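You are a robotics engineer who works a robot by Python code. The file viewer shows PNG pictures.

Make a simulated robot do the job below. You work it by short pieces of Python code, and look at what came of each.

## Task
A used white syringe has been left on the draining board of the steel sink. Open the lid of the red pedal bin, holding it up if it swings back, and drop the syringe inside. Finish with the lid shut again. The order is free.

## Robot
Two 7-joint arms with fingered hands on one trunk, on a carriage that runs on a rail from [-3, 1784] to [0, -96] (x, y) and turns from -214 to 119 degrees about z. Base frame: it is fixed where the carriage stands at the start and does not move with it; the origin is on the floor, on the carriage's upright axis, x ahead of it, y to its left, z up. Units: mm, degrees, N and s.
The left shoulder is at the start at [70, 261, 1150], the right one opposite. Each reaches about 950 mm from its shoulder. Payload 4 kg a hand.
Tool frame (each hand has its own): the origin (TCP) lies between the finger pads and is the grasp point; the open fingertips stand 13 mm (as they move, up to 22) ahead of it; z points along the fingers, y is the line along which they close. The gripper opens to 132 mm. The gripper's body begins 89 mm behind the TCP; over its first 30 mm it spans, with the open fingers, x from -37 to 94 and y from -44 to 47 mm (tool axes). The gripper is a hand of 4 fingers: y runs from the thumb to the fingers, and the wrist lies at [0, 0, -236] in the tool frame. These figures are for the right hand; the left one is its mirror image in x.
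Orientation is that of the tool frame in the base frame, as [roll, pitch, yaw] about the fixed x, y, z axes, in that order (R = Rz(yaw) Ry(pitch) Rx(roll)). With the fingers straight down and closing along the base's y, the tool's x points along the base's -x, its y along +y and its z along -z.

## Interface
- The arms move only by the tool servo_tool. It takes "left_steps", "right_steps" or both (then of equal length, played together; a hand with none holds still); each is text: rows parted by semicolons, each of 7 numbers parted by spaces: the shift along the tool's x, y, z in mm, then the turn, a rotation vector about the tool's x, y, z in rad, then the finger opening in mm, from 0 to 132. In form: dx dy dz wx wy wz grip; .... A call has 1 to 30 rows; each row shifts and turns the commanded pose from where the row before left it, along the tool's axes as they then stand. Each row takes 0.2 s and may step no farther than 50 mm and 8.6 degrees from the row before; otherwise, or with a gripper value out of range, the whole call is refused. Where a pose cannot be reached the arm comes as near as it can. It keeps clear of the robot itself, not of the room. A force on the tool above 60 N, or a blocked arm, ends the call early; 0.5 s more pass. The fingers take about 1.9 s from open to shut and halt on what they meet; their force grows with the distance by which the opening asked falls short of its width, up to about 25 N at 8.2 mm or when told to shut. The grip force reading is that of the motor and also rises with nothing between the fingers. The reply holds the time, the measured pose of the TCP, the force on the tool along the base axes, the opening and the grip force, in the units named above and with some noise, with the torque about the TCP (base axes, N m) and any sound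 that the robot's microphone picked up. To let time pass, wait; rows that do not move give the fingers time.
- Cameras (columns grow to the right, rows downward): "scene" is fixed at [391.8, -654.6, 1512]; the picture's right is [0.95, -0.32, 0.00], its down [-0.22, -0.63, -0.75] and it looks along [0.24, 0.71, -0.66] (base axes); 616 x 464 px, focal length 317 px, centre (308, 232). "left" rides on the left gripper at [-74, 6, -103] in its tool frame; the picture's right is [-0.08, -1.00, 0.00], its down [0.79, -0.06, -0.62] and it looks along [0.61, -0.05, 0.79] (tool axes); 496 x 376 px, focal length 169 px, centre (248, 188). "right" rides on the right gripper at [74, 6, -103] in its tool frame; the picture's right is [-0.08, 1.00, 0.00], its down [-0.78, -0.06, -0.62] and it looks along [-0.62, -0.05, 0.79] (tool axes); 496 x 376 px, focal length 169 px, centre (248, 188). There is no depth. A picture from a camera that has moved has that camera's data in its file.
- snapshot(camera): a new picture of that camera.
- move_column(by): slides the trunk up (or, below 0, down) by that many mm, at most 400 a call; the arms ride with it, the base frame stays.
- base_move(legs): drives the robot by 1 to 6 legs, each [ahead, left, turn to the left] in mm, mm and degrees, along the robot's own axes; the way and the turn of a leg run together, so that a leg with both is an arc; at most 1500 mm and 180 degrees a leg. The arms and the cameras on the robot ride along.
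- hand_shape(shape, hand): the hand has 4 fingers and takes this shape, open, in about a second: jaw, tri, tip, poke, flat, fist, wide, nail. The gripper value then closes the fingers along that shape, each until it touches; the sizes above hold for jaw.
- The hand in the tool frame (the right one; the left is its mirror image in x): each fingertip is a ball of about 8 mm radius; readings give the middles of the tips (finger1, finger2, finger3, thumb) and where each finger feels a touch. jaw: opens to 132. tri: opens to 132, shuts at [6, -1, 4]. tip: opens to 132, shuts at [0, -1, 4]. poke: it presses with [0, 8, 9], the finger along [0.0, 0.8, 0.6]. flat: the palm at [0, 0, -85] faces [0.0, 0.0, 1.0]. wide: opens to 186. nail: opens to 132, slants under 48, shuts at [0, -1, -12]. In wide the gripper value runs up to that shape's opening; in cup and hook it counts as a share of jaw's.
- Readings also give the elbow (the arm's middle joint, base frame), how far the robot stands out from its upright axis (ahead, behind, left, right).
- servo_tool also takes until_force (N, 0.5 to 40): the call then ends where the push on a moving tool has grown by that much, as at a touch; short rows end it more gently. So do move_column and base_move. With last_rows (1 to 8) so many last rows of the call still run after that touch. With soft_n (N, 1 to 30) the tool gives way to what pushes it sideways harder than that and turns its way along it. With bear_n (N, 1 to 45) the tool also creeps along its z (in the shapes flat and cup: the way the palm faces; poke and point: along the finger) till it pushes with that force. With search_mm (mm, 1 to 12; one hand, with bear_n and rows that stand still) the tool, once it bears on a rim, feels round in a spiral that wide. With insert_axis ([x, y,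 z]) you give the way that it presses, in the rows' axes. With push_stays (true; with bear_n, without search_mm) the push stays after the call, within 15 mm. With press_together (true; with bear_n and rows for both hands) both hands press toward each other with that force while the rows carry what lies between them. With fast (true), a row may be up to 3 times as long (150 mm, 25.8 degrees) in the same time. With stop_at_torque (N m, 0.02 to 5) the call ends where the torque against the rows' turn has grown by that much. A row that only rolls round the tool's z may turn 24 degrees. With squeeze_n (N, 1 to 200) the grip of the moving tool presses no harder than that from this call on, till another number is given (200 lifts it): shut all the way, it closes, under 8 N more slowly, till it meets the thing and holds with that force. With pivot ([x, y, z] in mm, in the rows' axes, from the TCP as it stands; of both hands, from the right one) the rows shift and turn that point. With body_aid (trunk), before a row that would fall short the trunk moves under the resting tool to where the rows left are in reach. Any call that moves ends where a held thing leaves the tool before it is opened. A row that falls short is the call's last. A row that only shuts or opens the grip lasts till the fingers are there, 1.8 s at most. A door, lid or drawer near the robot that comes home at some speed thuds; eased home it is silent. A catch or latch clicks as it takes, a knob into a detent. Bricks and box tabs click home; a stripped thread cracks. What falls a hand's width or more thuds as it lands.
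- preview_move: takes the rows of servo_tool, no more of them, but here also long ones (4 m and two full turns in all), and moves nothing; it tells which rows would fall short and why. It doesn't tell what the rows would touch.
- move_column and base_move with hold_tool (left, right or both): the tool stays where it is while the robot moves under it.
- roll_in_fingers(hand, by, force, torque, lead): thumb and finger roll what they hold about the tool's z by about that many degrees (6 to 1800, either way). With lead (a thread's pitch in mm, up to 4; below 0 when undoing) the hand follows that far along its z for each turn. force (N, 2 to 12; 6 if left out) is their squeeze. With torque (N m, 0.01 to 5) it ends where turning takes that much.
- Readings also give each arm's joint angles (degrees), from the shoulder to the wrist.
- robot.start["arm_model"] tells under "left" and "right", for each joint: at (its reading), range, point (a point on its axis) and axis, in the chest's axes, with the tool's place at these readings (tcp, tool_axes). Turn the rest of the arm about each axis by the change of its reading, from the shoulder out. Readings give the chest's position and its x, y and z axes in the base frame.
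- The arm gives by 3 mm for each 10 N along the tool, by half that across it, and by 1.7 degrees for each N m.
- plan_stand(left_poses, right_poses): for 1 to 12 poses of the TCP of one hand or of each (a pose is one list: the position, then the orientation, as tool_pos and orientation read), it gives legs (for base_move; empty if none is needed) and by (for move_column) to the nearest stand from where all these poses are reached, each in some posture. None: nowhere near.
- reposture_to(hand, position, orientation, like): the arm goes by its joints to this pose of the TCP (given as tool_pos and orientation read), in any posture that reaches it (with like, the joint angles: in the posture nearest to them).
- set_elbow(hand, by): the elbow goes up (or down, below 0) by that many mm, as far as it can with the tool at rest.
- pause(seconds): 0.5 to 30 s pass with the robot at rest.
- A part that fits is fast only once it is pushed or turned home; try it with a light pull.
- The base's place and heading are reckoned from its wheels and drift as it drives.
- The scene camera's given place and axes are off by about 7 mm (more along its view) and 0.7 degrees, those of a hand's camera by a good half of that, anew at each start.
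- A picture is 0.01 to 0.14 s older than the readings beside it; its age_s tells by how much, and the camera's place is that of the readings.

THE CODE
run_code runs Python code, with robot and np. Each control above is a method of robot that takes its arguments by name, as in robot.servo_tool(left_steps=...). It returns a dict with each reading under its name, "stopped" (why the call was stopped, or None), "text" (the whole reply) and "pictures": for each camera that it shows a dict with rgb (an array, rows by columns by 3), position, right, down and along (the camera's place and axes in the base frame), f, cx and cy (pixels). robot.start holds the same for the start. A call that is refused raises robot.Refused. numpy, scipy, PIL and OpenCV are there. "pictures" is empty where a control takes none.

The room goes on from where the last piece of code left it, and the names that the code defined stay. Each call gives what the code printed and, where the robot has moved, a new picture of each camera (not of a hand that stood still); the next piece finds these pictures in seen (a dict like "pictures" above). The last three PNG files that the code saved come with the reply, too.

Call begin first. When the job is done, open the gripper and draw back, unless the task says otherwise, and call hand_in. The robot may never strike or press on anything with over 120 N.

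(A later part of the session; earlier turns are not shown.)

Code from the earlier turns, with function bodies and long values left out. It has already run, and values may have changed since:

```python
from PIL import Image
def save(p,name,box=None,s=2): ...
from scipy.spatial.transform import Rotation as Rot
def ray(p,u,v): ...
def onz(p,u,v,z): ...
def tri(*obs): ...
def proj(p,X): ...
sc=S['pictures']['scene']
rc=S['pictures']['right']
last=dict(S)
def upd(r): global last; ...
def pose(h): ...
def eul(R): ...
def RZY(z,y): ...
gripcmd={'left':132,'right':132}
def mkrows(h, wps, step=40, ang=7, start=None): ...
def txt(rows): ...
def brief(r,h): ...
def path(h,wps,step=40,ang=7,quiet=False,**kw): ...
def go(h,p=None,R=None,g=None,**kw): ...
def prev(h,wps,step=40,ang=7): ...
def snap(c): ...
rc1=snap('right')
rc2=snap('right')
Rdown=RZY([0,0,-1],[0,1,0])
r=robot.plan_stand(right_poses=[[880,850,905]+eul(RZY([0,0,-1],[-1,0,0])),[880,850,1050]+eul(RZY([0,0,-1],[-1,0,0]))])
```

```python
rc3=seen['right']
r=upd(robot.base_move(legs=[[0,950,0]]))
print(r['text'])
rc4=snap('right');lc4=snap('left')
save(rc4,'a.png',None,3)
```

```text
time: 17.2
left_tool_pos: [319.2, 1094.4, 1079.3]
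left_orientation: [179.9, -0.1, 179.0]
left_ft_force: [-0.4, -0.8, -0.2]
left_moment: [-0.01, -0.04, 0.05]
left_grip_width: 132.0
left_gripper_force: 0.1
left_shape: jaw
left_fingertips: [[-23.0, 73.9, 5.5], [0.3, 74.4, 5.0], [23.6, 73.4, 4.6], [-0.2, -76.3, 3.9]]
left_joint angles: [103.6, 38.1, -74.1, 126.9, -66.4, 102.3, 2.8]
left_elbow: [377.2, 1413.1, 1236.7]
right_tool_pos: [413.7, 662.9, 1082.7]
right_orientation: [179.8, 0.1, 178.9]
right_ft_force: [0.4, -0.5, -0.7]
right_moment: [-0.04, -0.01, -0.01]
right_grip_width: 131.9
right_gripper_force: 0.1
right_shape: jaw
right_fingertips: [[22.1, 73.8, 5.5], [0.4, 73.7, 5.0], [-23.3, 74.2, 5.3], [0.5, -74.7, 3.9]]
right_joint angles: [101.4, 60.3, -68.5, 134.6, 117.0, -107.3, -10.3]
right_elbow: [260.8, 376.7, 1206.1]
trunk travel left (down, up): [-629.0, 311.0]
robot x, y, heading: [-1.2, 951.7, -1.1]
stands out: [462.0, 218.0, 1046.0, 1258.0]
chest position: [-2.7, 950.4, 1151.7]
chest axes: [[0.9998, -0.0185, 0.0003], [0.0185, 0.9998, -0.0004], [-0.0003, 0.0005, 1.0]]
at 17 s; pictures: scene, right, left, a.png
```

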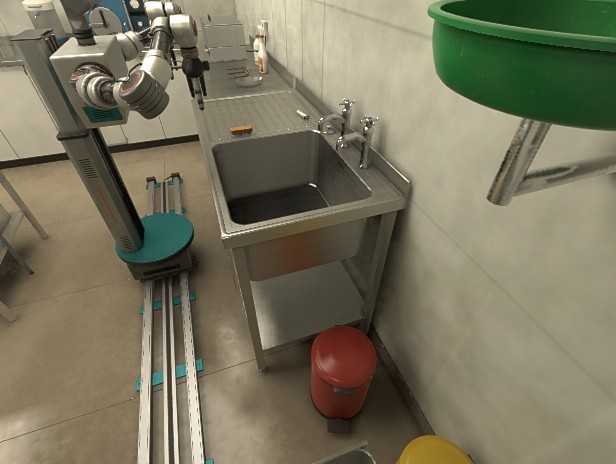

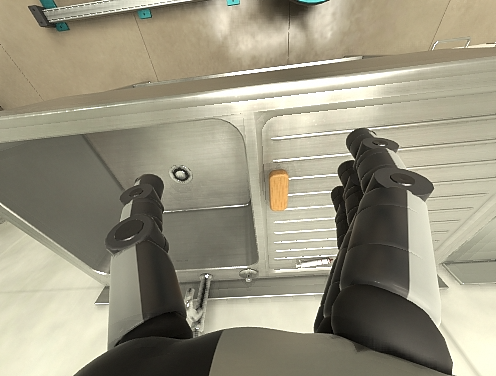

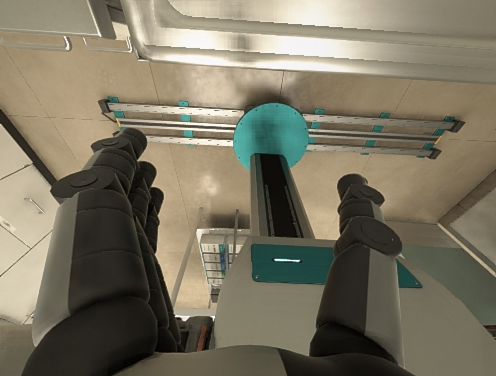

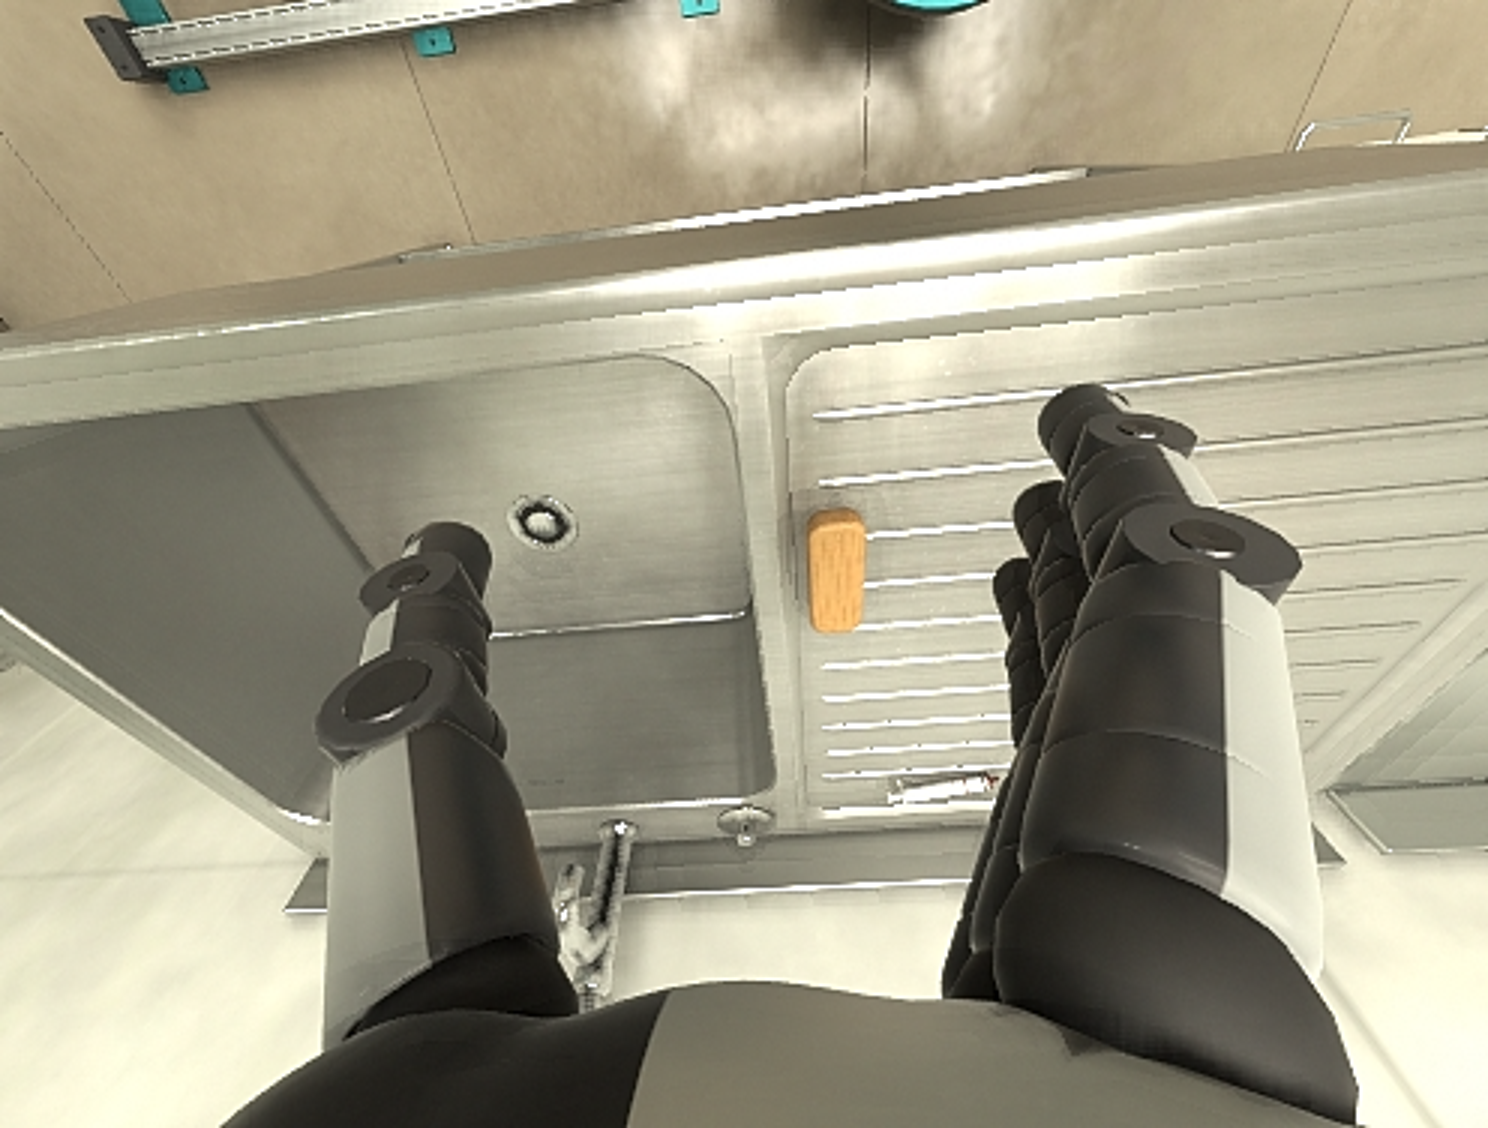

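```python
print('plunger end',tri((rc4,893/3,793/3),(sc,180+760/6,50+403/6)))
print('barrel end',tri((rc4,990/3,784/3),(sc,180+706/6,50+367/6)))
print('brush',tri((rc4,836/3,572/3),(sc,180+368/6,50+465/6)))
print('plug',tri((rc4,745/3,823/3),(sc,180+890/6,50+487/6)))
r=upd(robot.base_move(legs=[[0,0,55]]))
print(r['robot x, y, heading']); brief(r,'right'); brief(r,'left')
Rp=RZY([0,0,-1],[-1,0,0])
prev('right',[([780,850,1060],Rp,None),([880,860,1000],Rp,None),([880,860,900],Rp,None)])
```

```text
plunger end (array([876.7, 778.2, 913.7]), [0.9, 0.9])
barrel end (array([862.5, 874.7, 913.3]), [4.1, 4.1])
brush (array([550.6, 710.6, 933.8]), [0.6, 0.6])
plug (array([925.8, 614.1, 909.6]), [5.4, 5.4])
[-0.9, 950.9, 52.8]
right t 20.1 stopped None pos [476.1, 1115.7, 1081.8] ori [179.9, 0.1, -127.2] F [0.4, 0.8, 1.0] w 131.9 gf 0.1 elb [618.9, 820.2, 1207.8] J [101.4, 60.3, -68.5, 134.6, 117.0, -107.3, -10.3]
left t 20.1 stopped None pos [72.3, 1294.8, 1080.1] ori [179.9, 0.0, -127.1] F [-0.1, 0.5, 1.1] w 132.0 gf 0.0 elb [-148.2, 1527.3, 1230.8] J [103.6, 38.1, -74.1, 126.9, -66.4, 102.3, 2.8]
every row is in reach
right fingertips at the last pose, as now bent (base frame): [[805.0, 838.0, 894.0], [805.0, 861.0, 894.0], [805.0, 884.0, 894.0], [954.0, 861.0, 895.0]]
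at 20 s; pictures: scene, right, left
```

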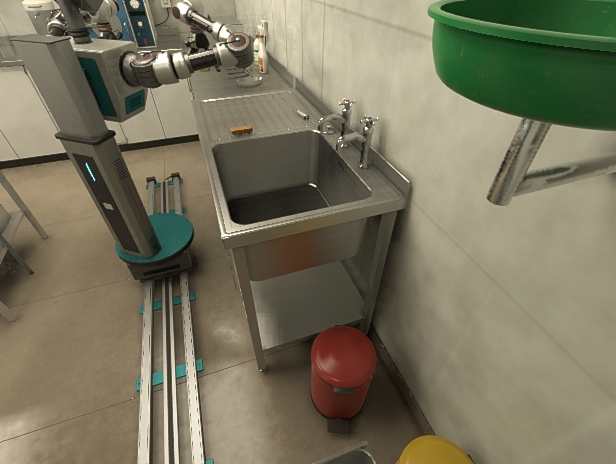

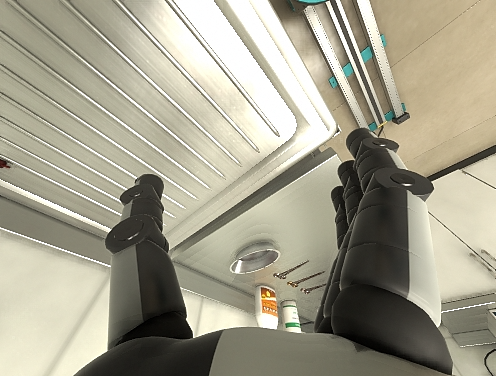

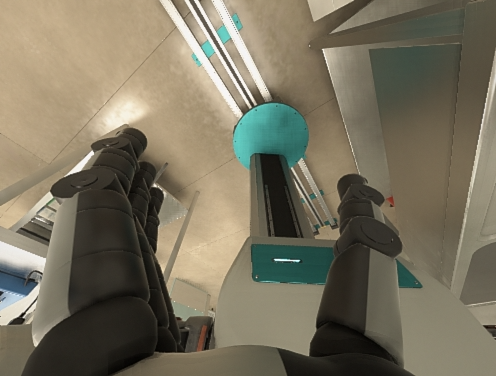

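```python
go('right',[770,850,1060],Rp,90)
rc5=snap('right')
go('right',[850,830,1000])
rc6=snap('right')
save(rc5,'a.png',None,3);save(rc6,'b.png',None,3)
```

```text
right t 22.6 stopped None pos [769.8, 852.4, 1058.6] ori [179.9, 0.2, -90.2] F [0.1, 0.9, -0.8] w 88.9 gf 0.1 elb [544.9, 619.8, 1164.3] J [86.9, 94.5, -63.7, 103.4, 96.2, -112.3, -116.7]
    ["right joints allow a turn about the tool's z of: [280.0, -50.0]"]
right t 23.8 stopped None pos [849.8, 827.9, 999.8] ori [179.9, 0.2, -90.3] F [-0.4, 0.6, 0.3] w 88.9 gf 0.1 elb [564.7, 652.0, 1158.1] J [81.1, 89.5, -67.3, 85.2, 89.1, -103.5, -131.3]
    ["right joints allow a turn about the tool's z of: [300.0, -40.0]"]
at 24 s; pictures: scene, right, a.png, b.png
```

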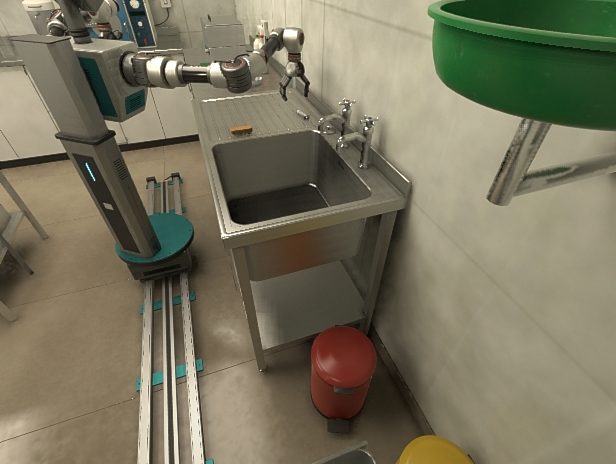

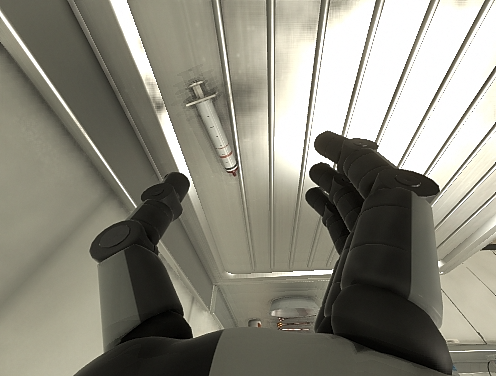

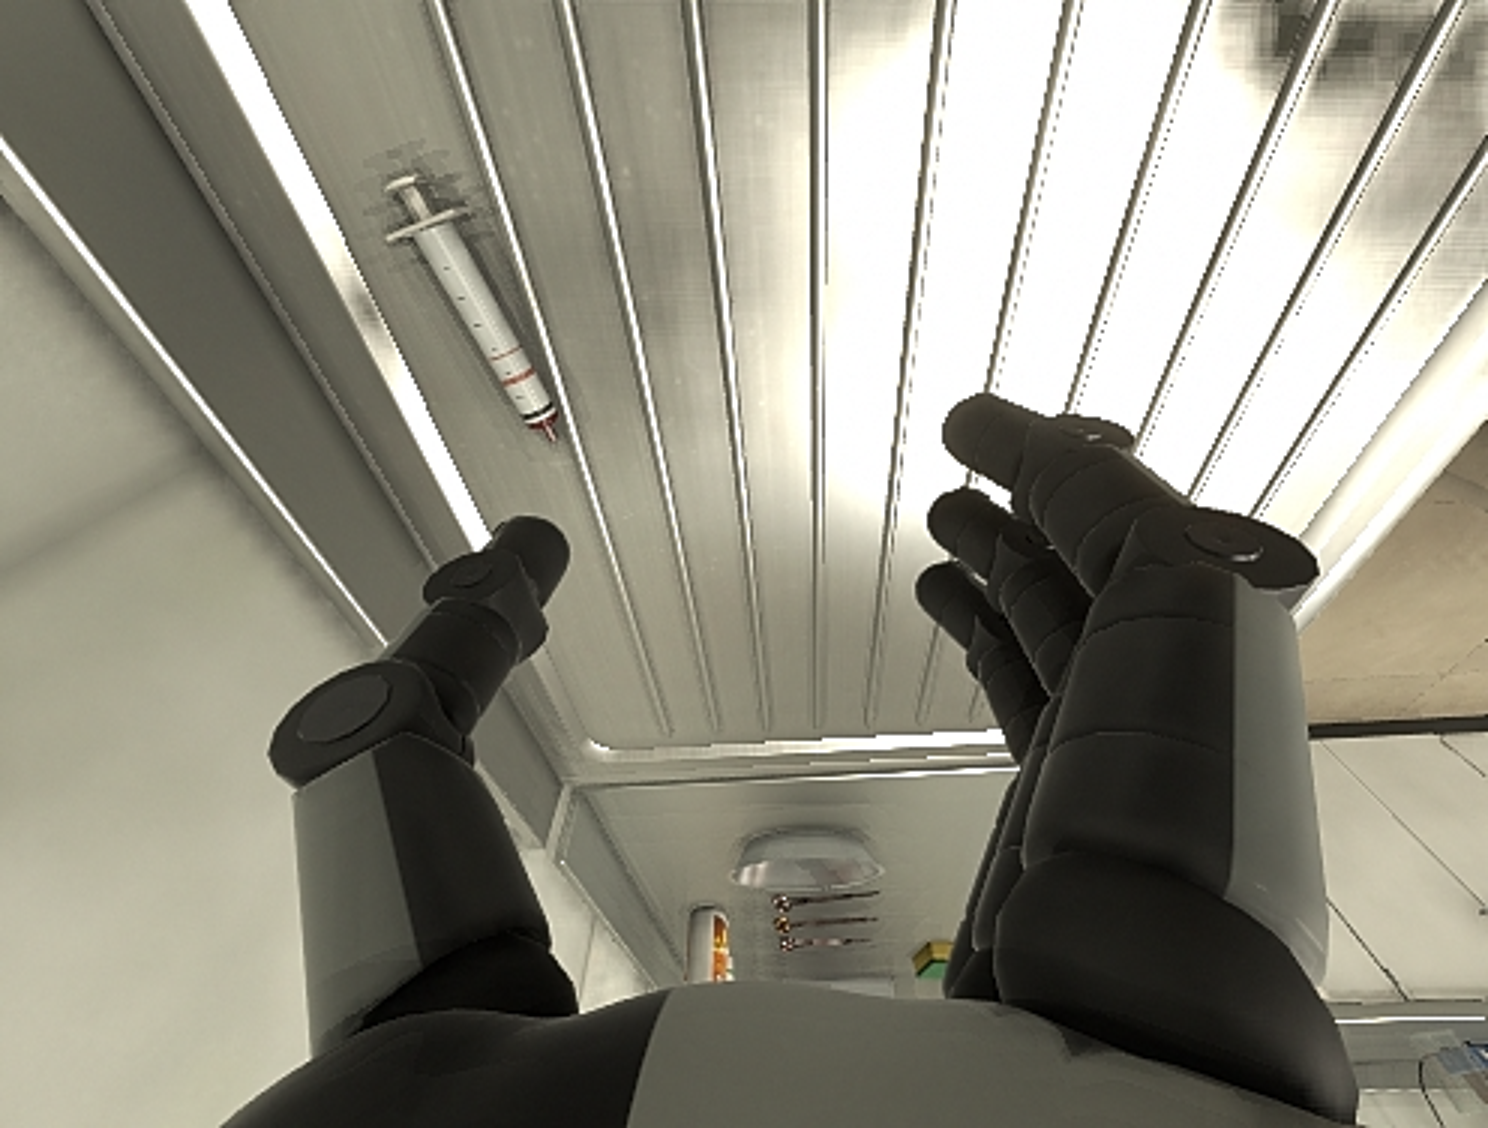

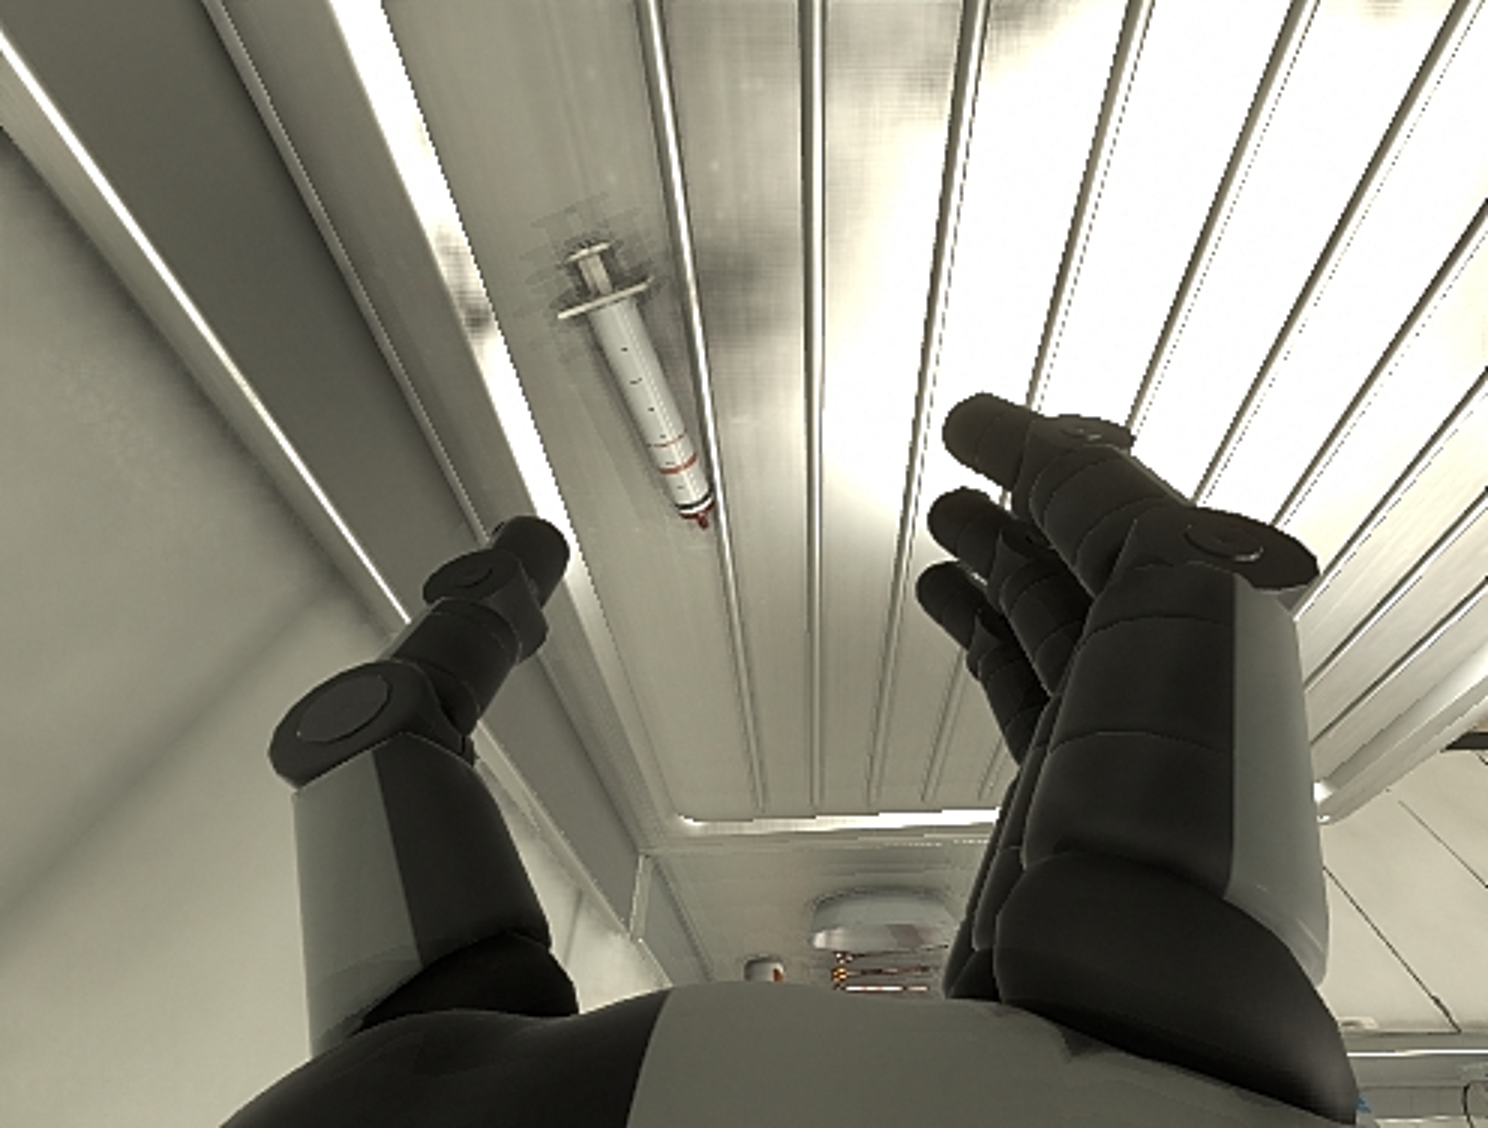

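```python
pts={'plunger':((401,184),(589,252)),'flL':((387,240),(560,316)),'flR':((467,210),(648,285)),'red':((519,377),(680,466)),'tip':((552,440),(704,527)),'blk':((540,413),(695,506)),'ribend':((670,735),(760,806)),'ribend4':((818,725),(930,800))}
for k,(a,b) in pts.items():
    print(k,tri((rc5,a[0]/3,a[1]/3),(rc6,b[0]/3,b[1]/3)))
save(rc6,'a.png',(160,60,270,190),10)
save(rc5,'b.png',(110,40,210,160),10)
```

```text
plunger (array([892.2, 771.5, 924.1]), [0.8, 0.8])
flL (array([906.6, 788.3, 924.1]), [0.8, 0.8])
flR (array([878.3, 782.9, 908.9]), [0.6, 0.6])
red (array([877.3, 847.9, 916.7]), [0.0, 0.0])
tip (array([872.4, 881.3, 913.6]), [0.9, 0.9])
blk (array([873.4, 866.5, 917.1]), [0.6, 0.6])
ribend (array([ 865.6, 1187. ,  891.3]), [0.7, 0.7])
ribend4 (array([ 729.8, 1160. ,  905.8]), [1.3, 1.3])
at 24 s; pictures: a.png, b.png
```

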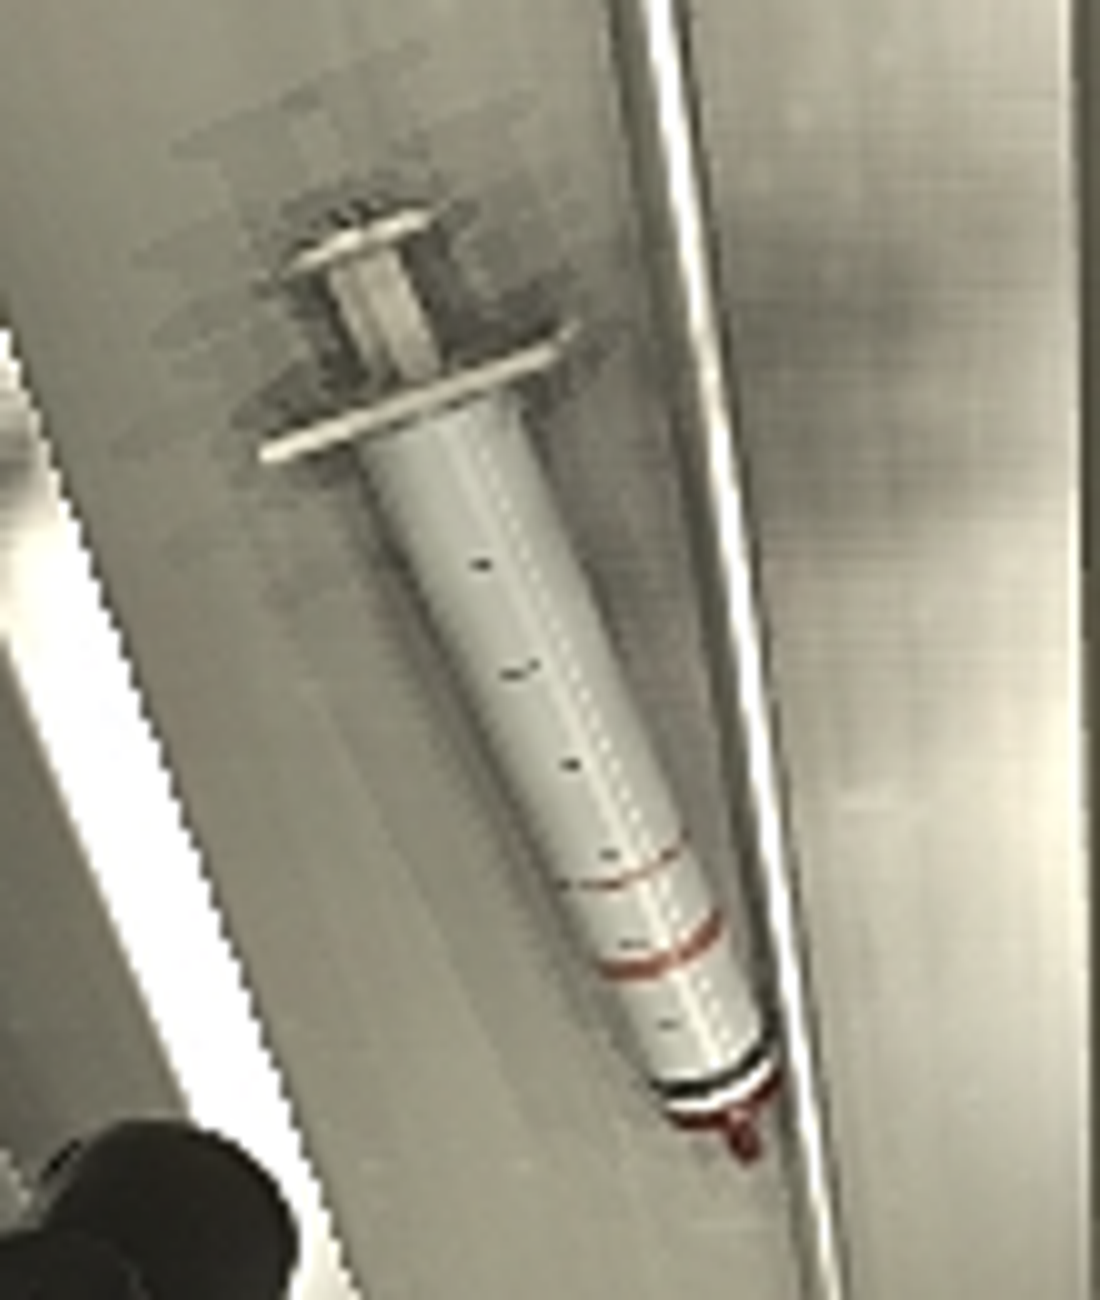

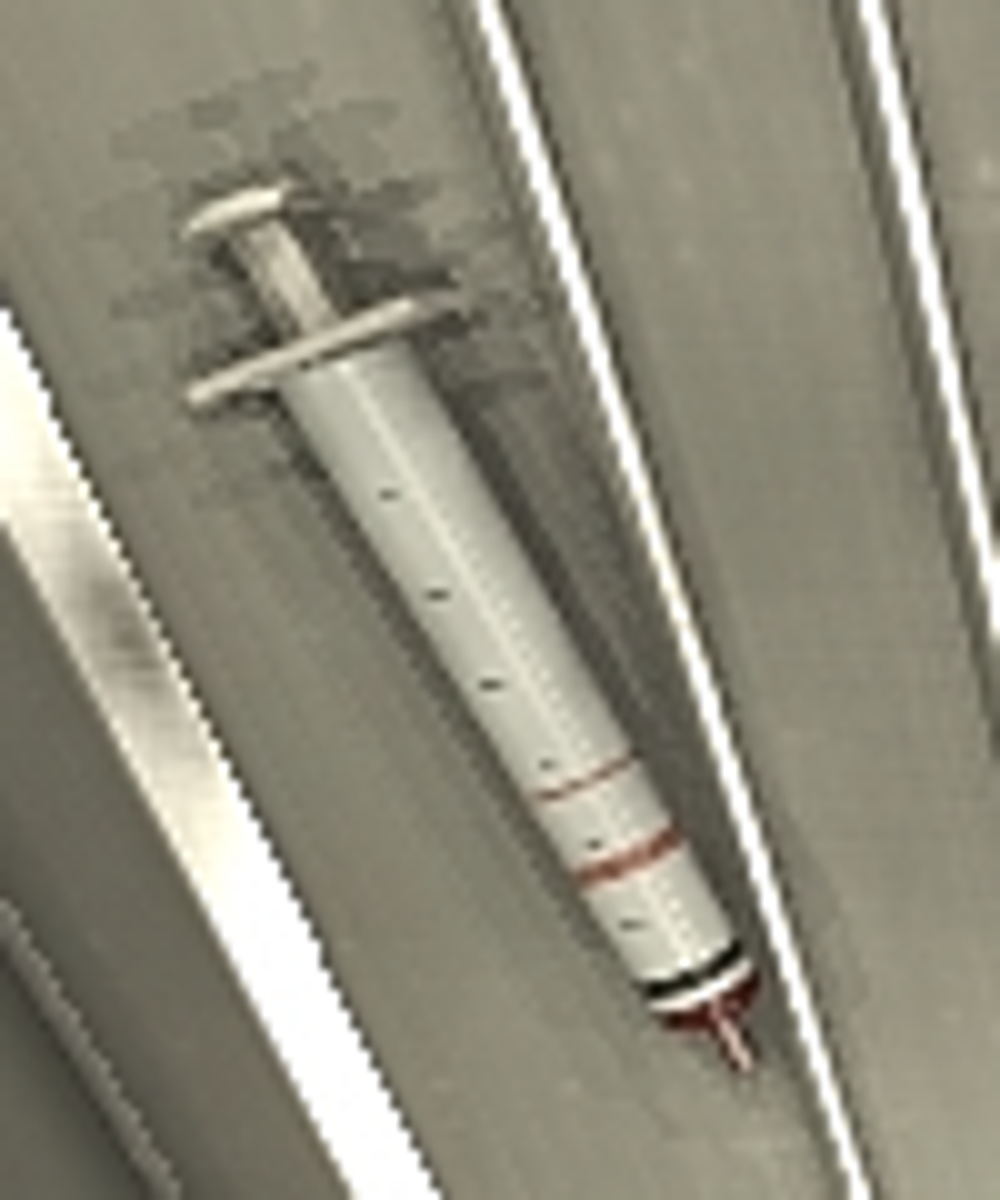

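```python
for z in (905,909,913):
    a=onz(rc6,204,101.5,z);b=onz(rc6,231.5,167.5,z);a5=onz(rc5,144.3,76.5,z);b5=onz(rc5,179.5,138,z)
    print(z,a,b,a5,b5,np.degrees(np.arctan2(*(a-b)[[1,0]])))
Rp=Rot.from_euler('xyz',[180,0,-78],degrees=True)
r=go('right',[884,828,955],Rp,40)
print(r['right_fingertips'])
rc7=snap('right');save(rc7,'a.png',(130,60,370,260),6)
```

```text
905 [893.3 789.  905. ] [875.7 872.5 905. ] [897.1 787.9 905. ] [879.3 870.9 905. ] -78.14181765508368
909 [892.2 788.3 909. ] [875.1 870.1 909. ] [895.1 787.7 909. ] [877.5 869.4 909. ] -78.14181765508371
913 [891.2 787.6 913. ] [874.4 867.7 913. ] [893.  787.5 913. ] [875.7 867.9 913. ] -78.14181765508366
right t 24.7 stopped None pos [882.7, 827.5, 956.5] ori [179.9, 0.1, -77.6] F [-0.3, 0.2, -0.3] w 56.0 gf 0.0 elb [580.0, 673.0, 1149.3] J [77.5, 85.3, -69.3, 75.8, 87.1, -97.7, -149.3]
    ["right joints allow a turn about the tool's z of: [320.0, -20.0]"]
[[23.3, 32.0, 4.8], [0.3, 31.8, 4.6], [-22.1, 32.0, 5.1], [0.4, -42.1, 4.3]]
at 25 s; pictures: scene, right, a.png
```

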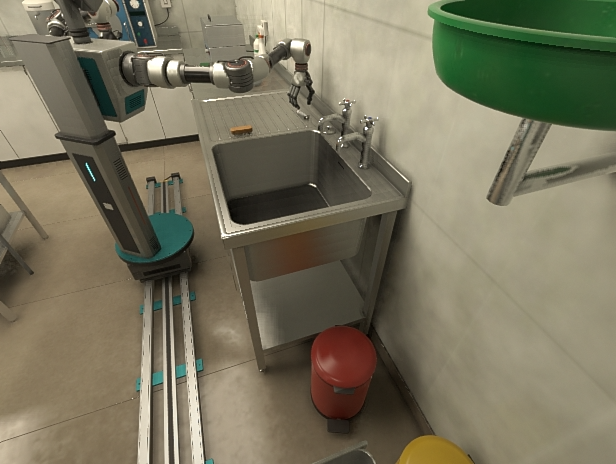

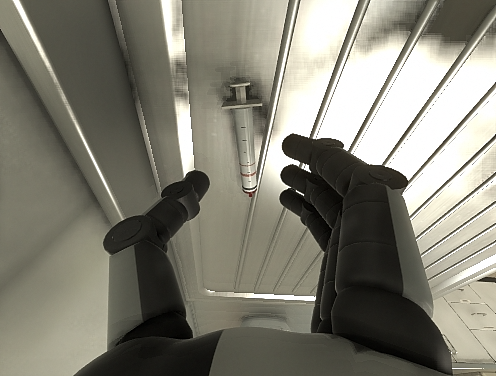

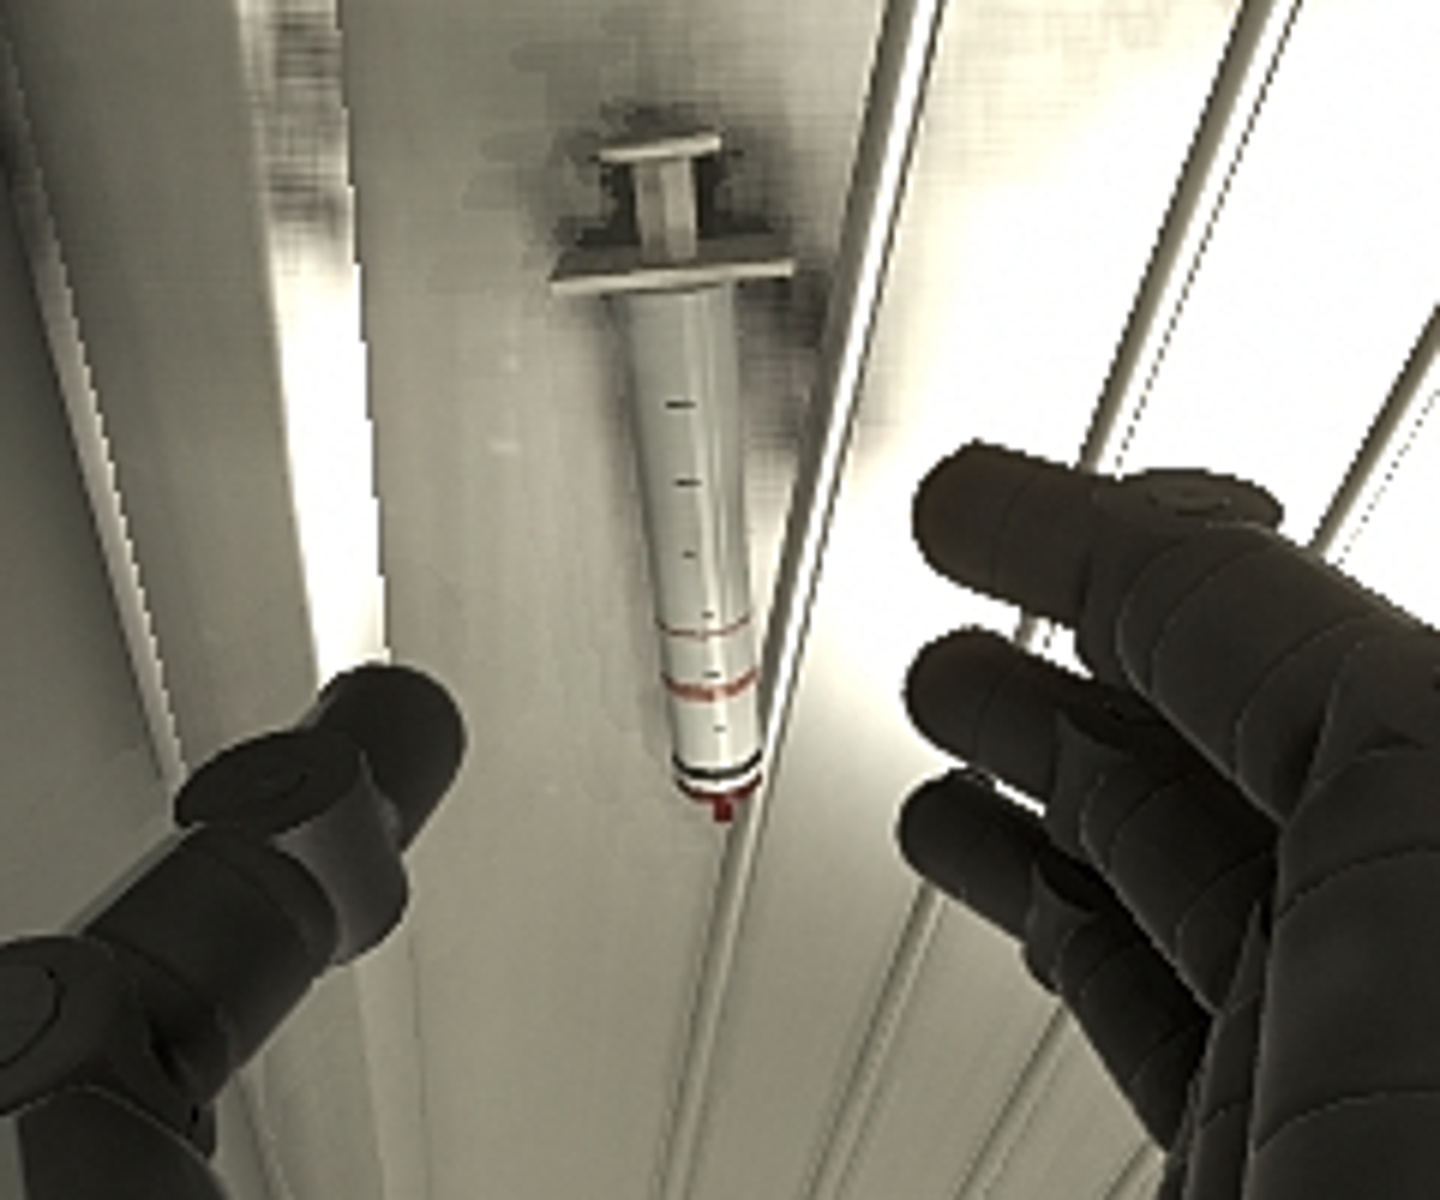

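```python
r=upd(robot.pause(seconds=1)); rc8=snap('right'); brief(r,'right'); print(r['right_fingertips'])
print('mark',tri((rc7,130+685/6,60+483/6),(rc6,160+51.8,60+67.3),(rc5,110+43.6,40+59.6)))
print('mark1',tri((rc7,130+680/6,60+404/6),(rc6,160+48.2,60+56.5),(rc5,110+39.0,40+49.5)))
print('tip',tri((rc7,130+724/6,60+818/6),(rc6,160+74.8,60+116),(rc5,110+74.3,40+106.8)))
print('flL',tri((rc7,130+553/6,60+287/6),(rc6,160+26.2,60+45.7),(rc5,110+18.8,40+40.2)))
for z in (907,910,913): print(onz(rc7,130+678/6,60+290/6,z),onz(rc7,130+718/6,60+762/6,z))
from PIL import ImageDraw
def overlay(p,name,pts,box=None,s=4,lines=()):
    im=Image.fromarray(p['rgb'].astype(np.uint8)); box=box or (0,0,im.width,im.height)
    im=im.crop(box); im=im.resize((int(im.width*s),int(im.height*s)),Image.BICUBIC); d=ImageDraw.Draw(im)
    f=lambda X:tuple((proj(p,X)-box[:2])*s)
    for X in pts:
        u,v=f(X); d.ellipse([u-3,v-3,u+3,v+3],outline=(0,255,0),width=2)
    for L in lines: d.line([f(X) for X in L],fill=(0,255,255),width=1)
    im.save(name)
p,R=pose('right')
tips=[p+R.apply(t) for t in r['right_fingertips']]
overlay(rc8,'a.png',tips+[[883.5,828,910]],(130,60,370,260),6)
```

```text
right t 26.1 stopped None pos [882.8, 827.5, 956.6] ori [-179.9, 0.0, -77.8] F [0.2, -1.2, 0.1] w 39.8 gf 0.0 elb [580.1, 672.8, 1150.1] J [77.5, 85.4, -69.4, 76.0, 87.1, -97.6, -149.1]
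[[22.7, 27.2, 5.2], [-0.8, 27.0, 4.6], [-23.1, 27.1, 5.2], [0.3, -30.1, 3.8]]
mark (array([889.2, 812.8, 918.1]), [1.0, 1.5, 0.6])
mark1 (array([891.1, 801.8, 916.5]), [1.3, 1.6, 0.7])
tip (array([873.4, 883.5, 910.4]), [0.5, 1.1, 0.7])
flL (array([909.7, 789.1, 919. ]), [0.5, 1.2, 0.7])
[894.1 790.1 907. ] [876.6 872.4 907. ]
[894.1 789.4 910. ] [877.  870.1 910. ]
[894.1 788.7 913. ] [877.3 867.8 913. ]
at 26 s; pictures: scene, right, a.png
```

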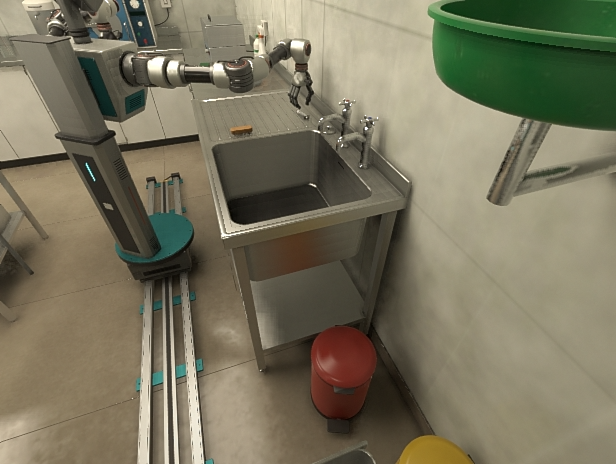

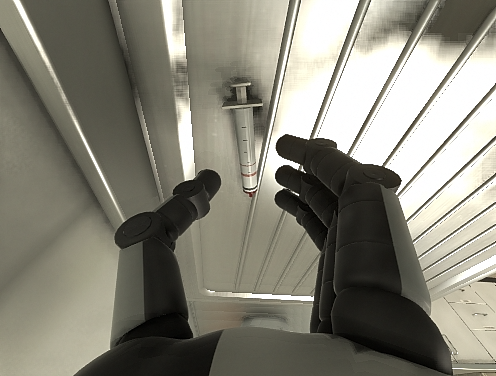

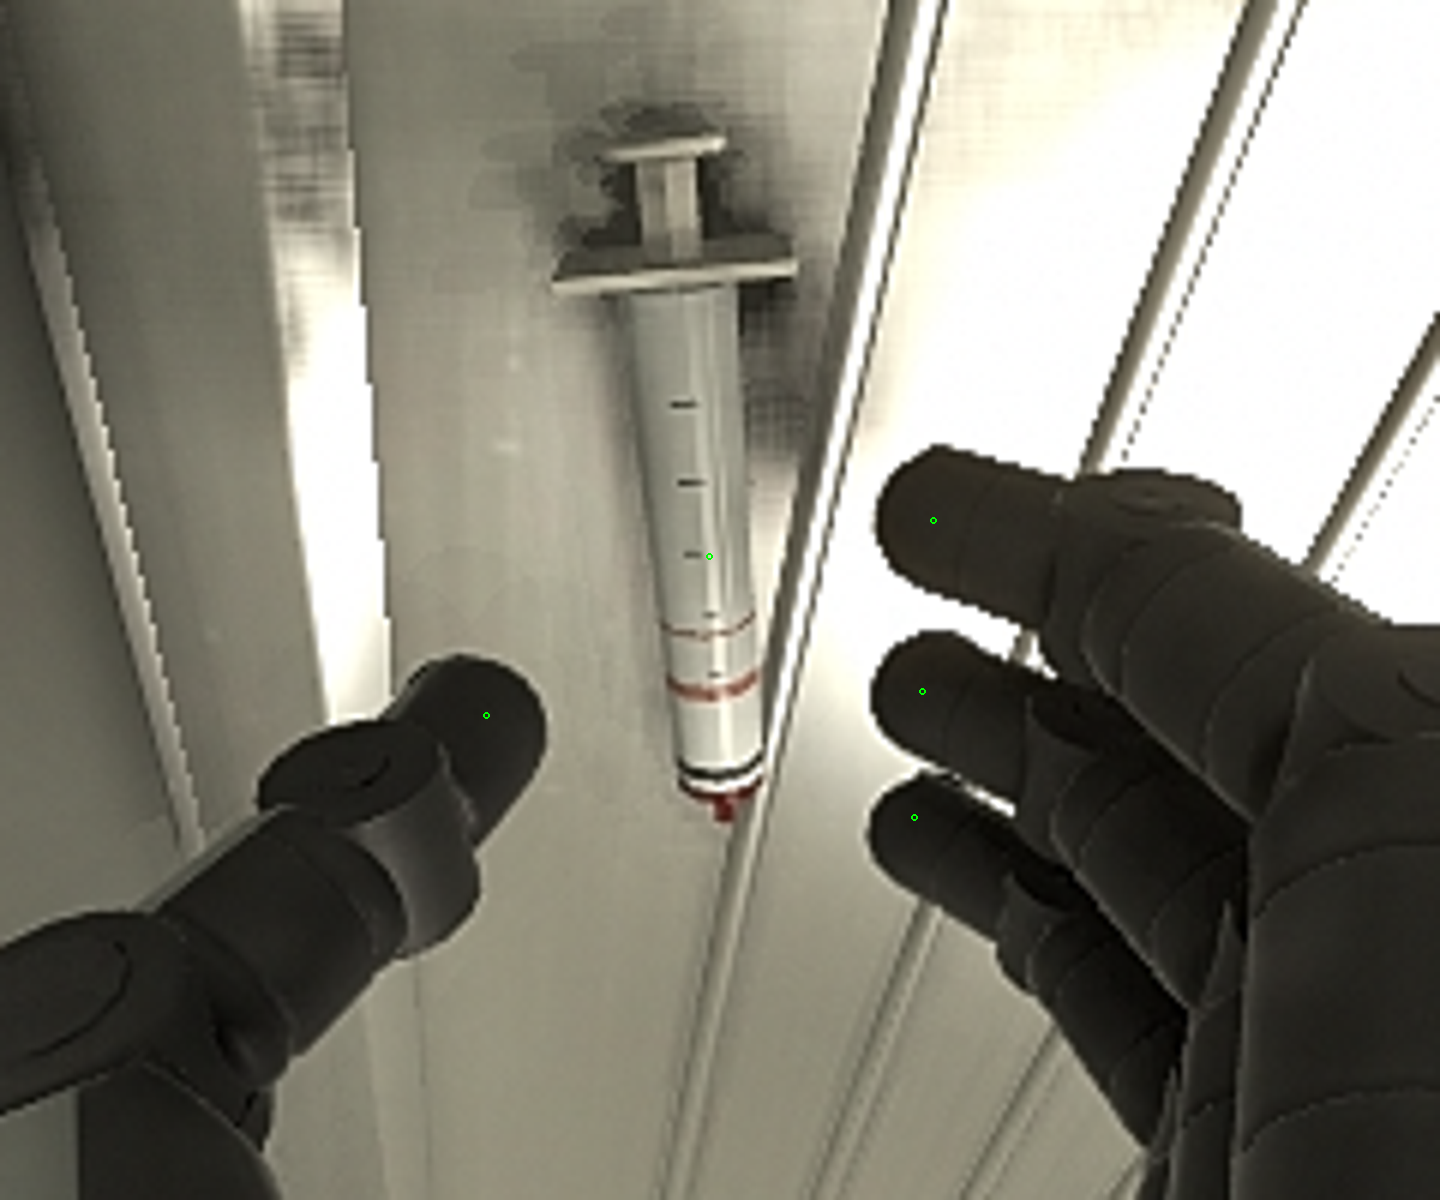

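```python
r=go('right',[885.3,826,932],Rp,32)
r=upd(robot.pause(seconds=0.6))
r=go('right',[885.3,826,908],Rp,step=2,until_force=2.5)
print(r['text'])
rc9=snap('right');save(rc9,'a.png',(130,80,370,280),6)
```

```text
right t 26.8 stopped None pos [886.1, 826.5, 930.0] ori [-180.0, 0.0, -77.8] F [-1.0, 0.0, -0.4] w 34.3 gf 4.8 elb [578.2, 672.0, 1147.2] J [74.9, 85.3, -70.5, 75.3, 87.7, -94.0, -149.7]
    ["right joints allow a turn about the tool's z of: [320.0, -20.0]"]
right t 30.4 stopped stopped in row 12 (right hand): the force on the tool changed by as much as was asked; the commanded pose now lies on the row's line, as far along as the tool got pos [884.9, 825.7, 910.7] ori [-179.9, 0.0, -77.8] F [-0.6, 0.0, -0.2] w 31.2 gf 0.0 elb [578.4, 669.7, 1142.6] J [72.4, 85.7, -71.6, 75.9, 88.5, -90.5, -149.3]
    ["right joints allow a turn about the tool's z of: [320.0, -20.0]", "stopped in row 12 (right hand): the force on the tool changed by as much as was asked; the commanded pose now lies on the row's line, as far along as the tool got"]
time: 30.4
left_tool_pos: [70.9, 1294.4, 1080.4]
left_orientation: [179.9, 0.0, -127.1]
left_ft_force: [-0.6, 0.2, 0.9]
left_moment: [-0.03, 0.0, 0.02]
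left_grip_width: 132.0
left_gripper_force: 0.0
left_shape: jaw
left_fingertips: [[-23.0, 73.9, 5.5], [0.3, 74.4, 5.0], [23.6, 73.4, 4.6], [-0.2, -76.3, 3.9]]
left_joint angles: [103.6, 38.1, -74.1, 126.9, -66.4, 102.3, 2.8]
left_elbow: [-149.5, 1529.1, 1233.6]
right_tool_pos: [884.9, 825.7, 910.7]
right_orientation: [-179.9, 0.0, -77.8]
right_ft_force: [-0.6, 0.0, -0.2]
right_moment: [0.01, 0.03, -0.01]
right_grip_width: 31.2
right_gripper_force: 0.0
right_shape: jaw
right_fingertips: [[23.1, 24.5, 4.8], [0.7, 23.8, 4.9], [-23.5, 24.4, 4.7], [-0.3, -24.6, 4.3]]
right_joint angles: [72.4, 85.7, -71.6, 75.9, 88.5, -90.5, -149.3]
right_elbow: [578.4, 669.7, 1142.6]
right joints allow a turn about the tool's z of: [320.0, -20.0]
trunk travel left (down, up): [-629.0, 311.0]
robot x, y, heading: [-0.9, 951.0, 52.9]
stands out: [905.0, 1073.0, 729.0, 860.0]
chest position: [-2.3, 951.4, 1151.9]
chest axes: [[0.6039, 0.7971, 0.0001], [-0.7971, 0.6039, -0.0001], [-0.0001, 0.0, 1.0]]
stopped in row 12 (right hand): the force on the tool changed by as much as was asked; the commanded pose now lies on the row's line, as far along as the tool got
at 30 s; pictures: scene, right, a.png
```

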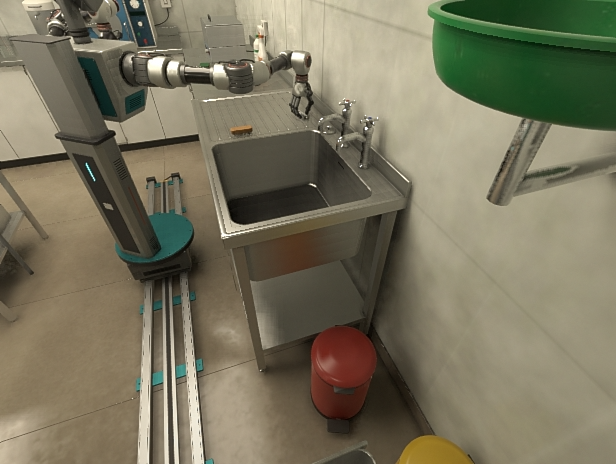

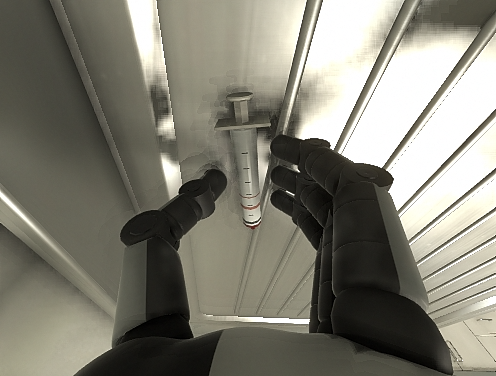

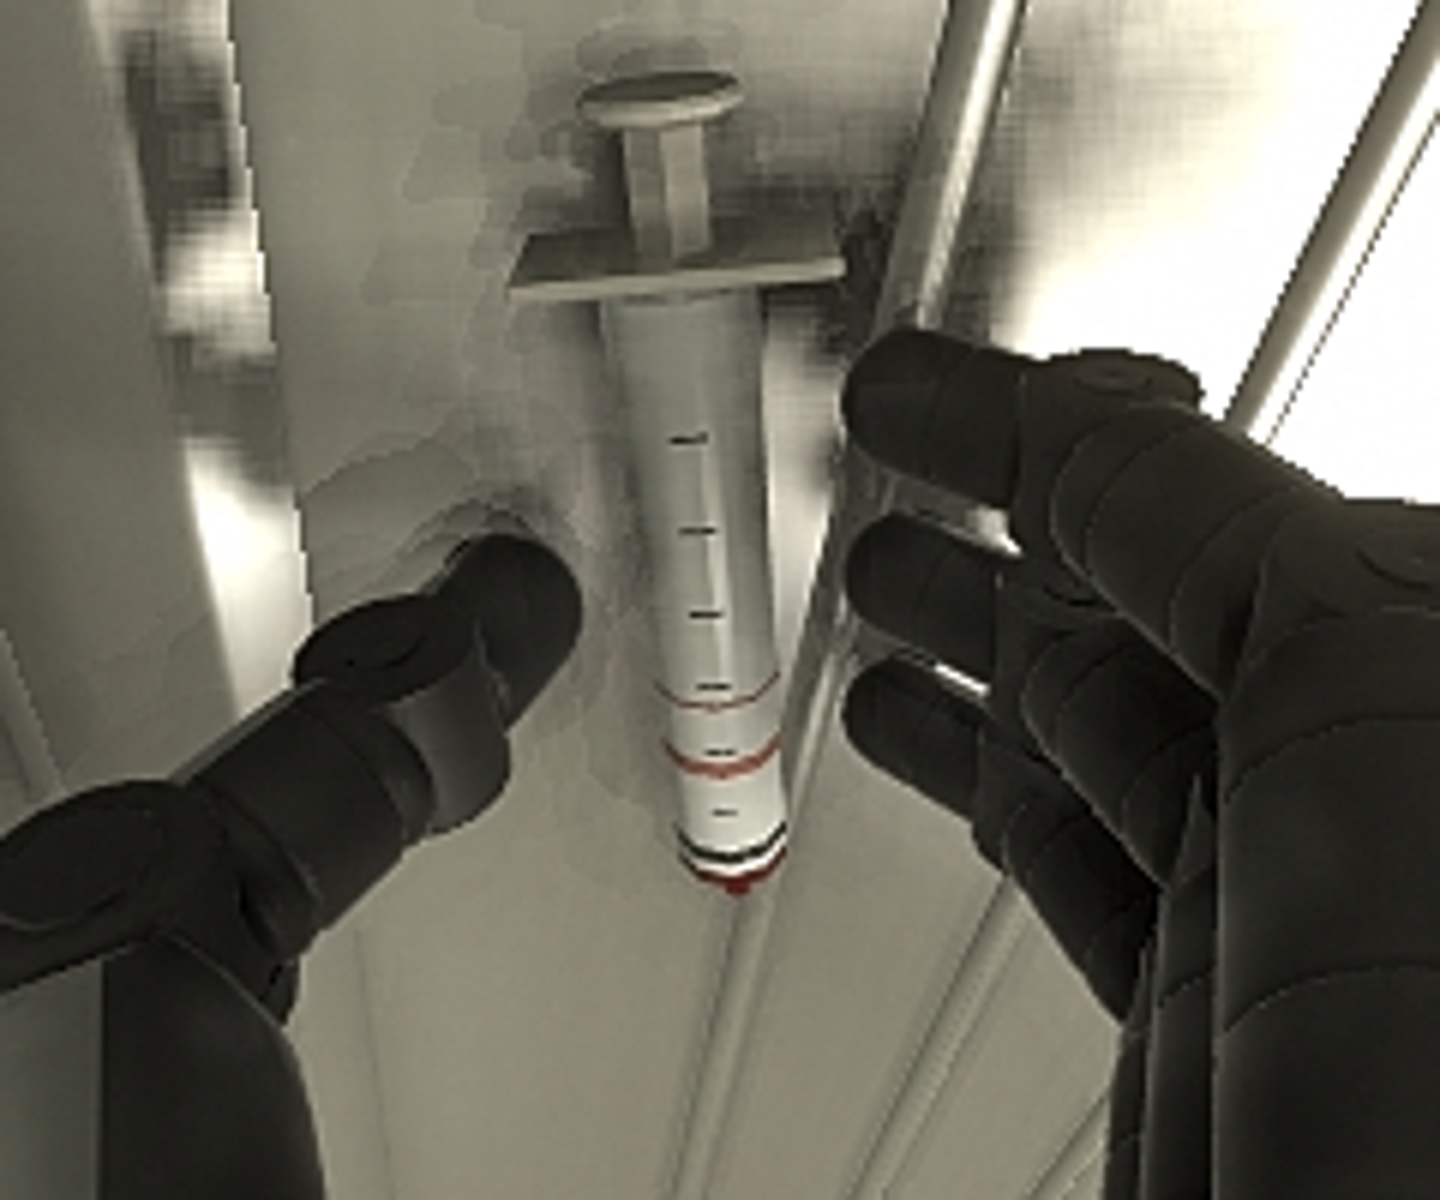

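```python
r=upd(robot.servo_tool(right_steps='0 0 -0.7 0 0 0 32; 0 0 0 0 0 0 0; 0 0 0 0 0 0 0; 0 0 0 0 0 0 0',squeeze_n=10)); gripcmd['right']=0
brief(r,'right'); print([l for l in r['text'].split('\n') if 'right' in l and ('touch' in l or 'tips' in l)])
save(snap('right'),'a.png',(130,80,370,280),5)
```

```text
right t 32.2 stopped None pos [885.7, 826.5, 909.6] ori [-179.9, 0.0, -77.8] F [-0.8, 0.1, 0.8] w 12.8 gf 10.2 elb [578.4, 669.7, 1142.6] J [72.5, 85.7, -71.5, 75.9, 88.5, -90.6, -149.3]
    ["right joints allow a turn about the tool's z of: [320.0, -20.0]"]
['right_fingertips: [[23.5, 12.8, 4.4], [0.3, 13.1, 4.8], [-23.4, 13.6, 4.8], [0.0, -16.7, 2.6]]', 'right_touch: [[22.4, 6.2, 7.5], [-0.2, 7.3, 7.5], [-23.2, 7.7, 7.3], [0.6, -9.1, 4.7]]']
at 32 s; pictures: scene, right, a.png
```

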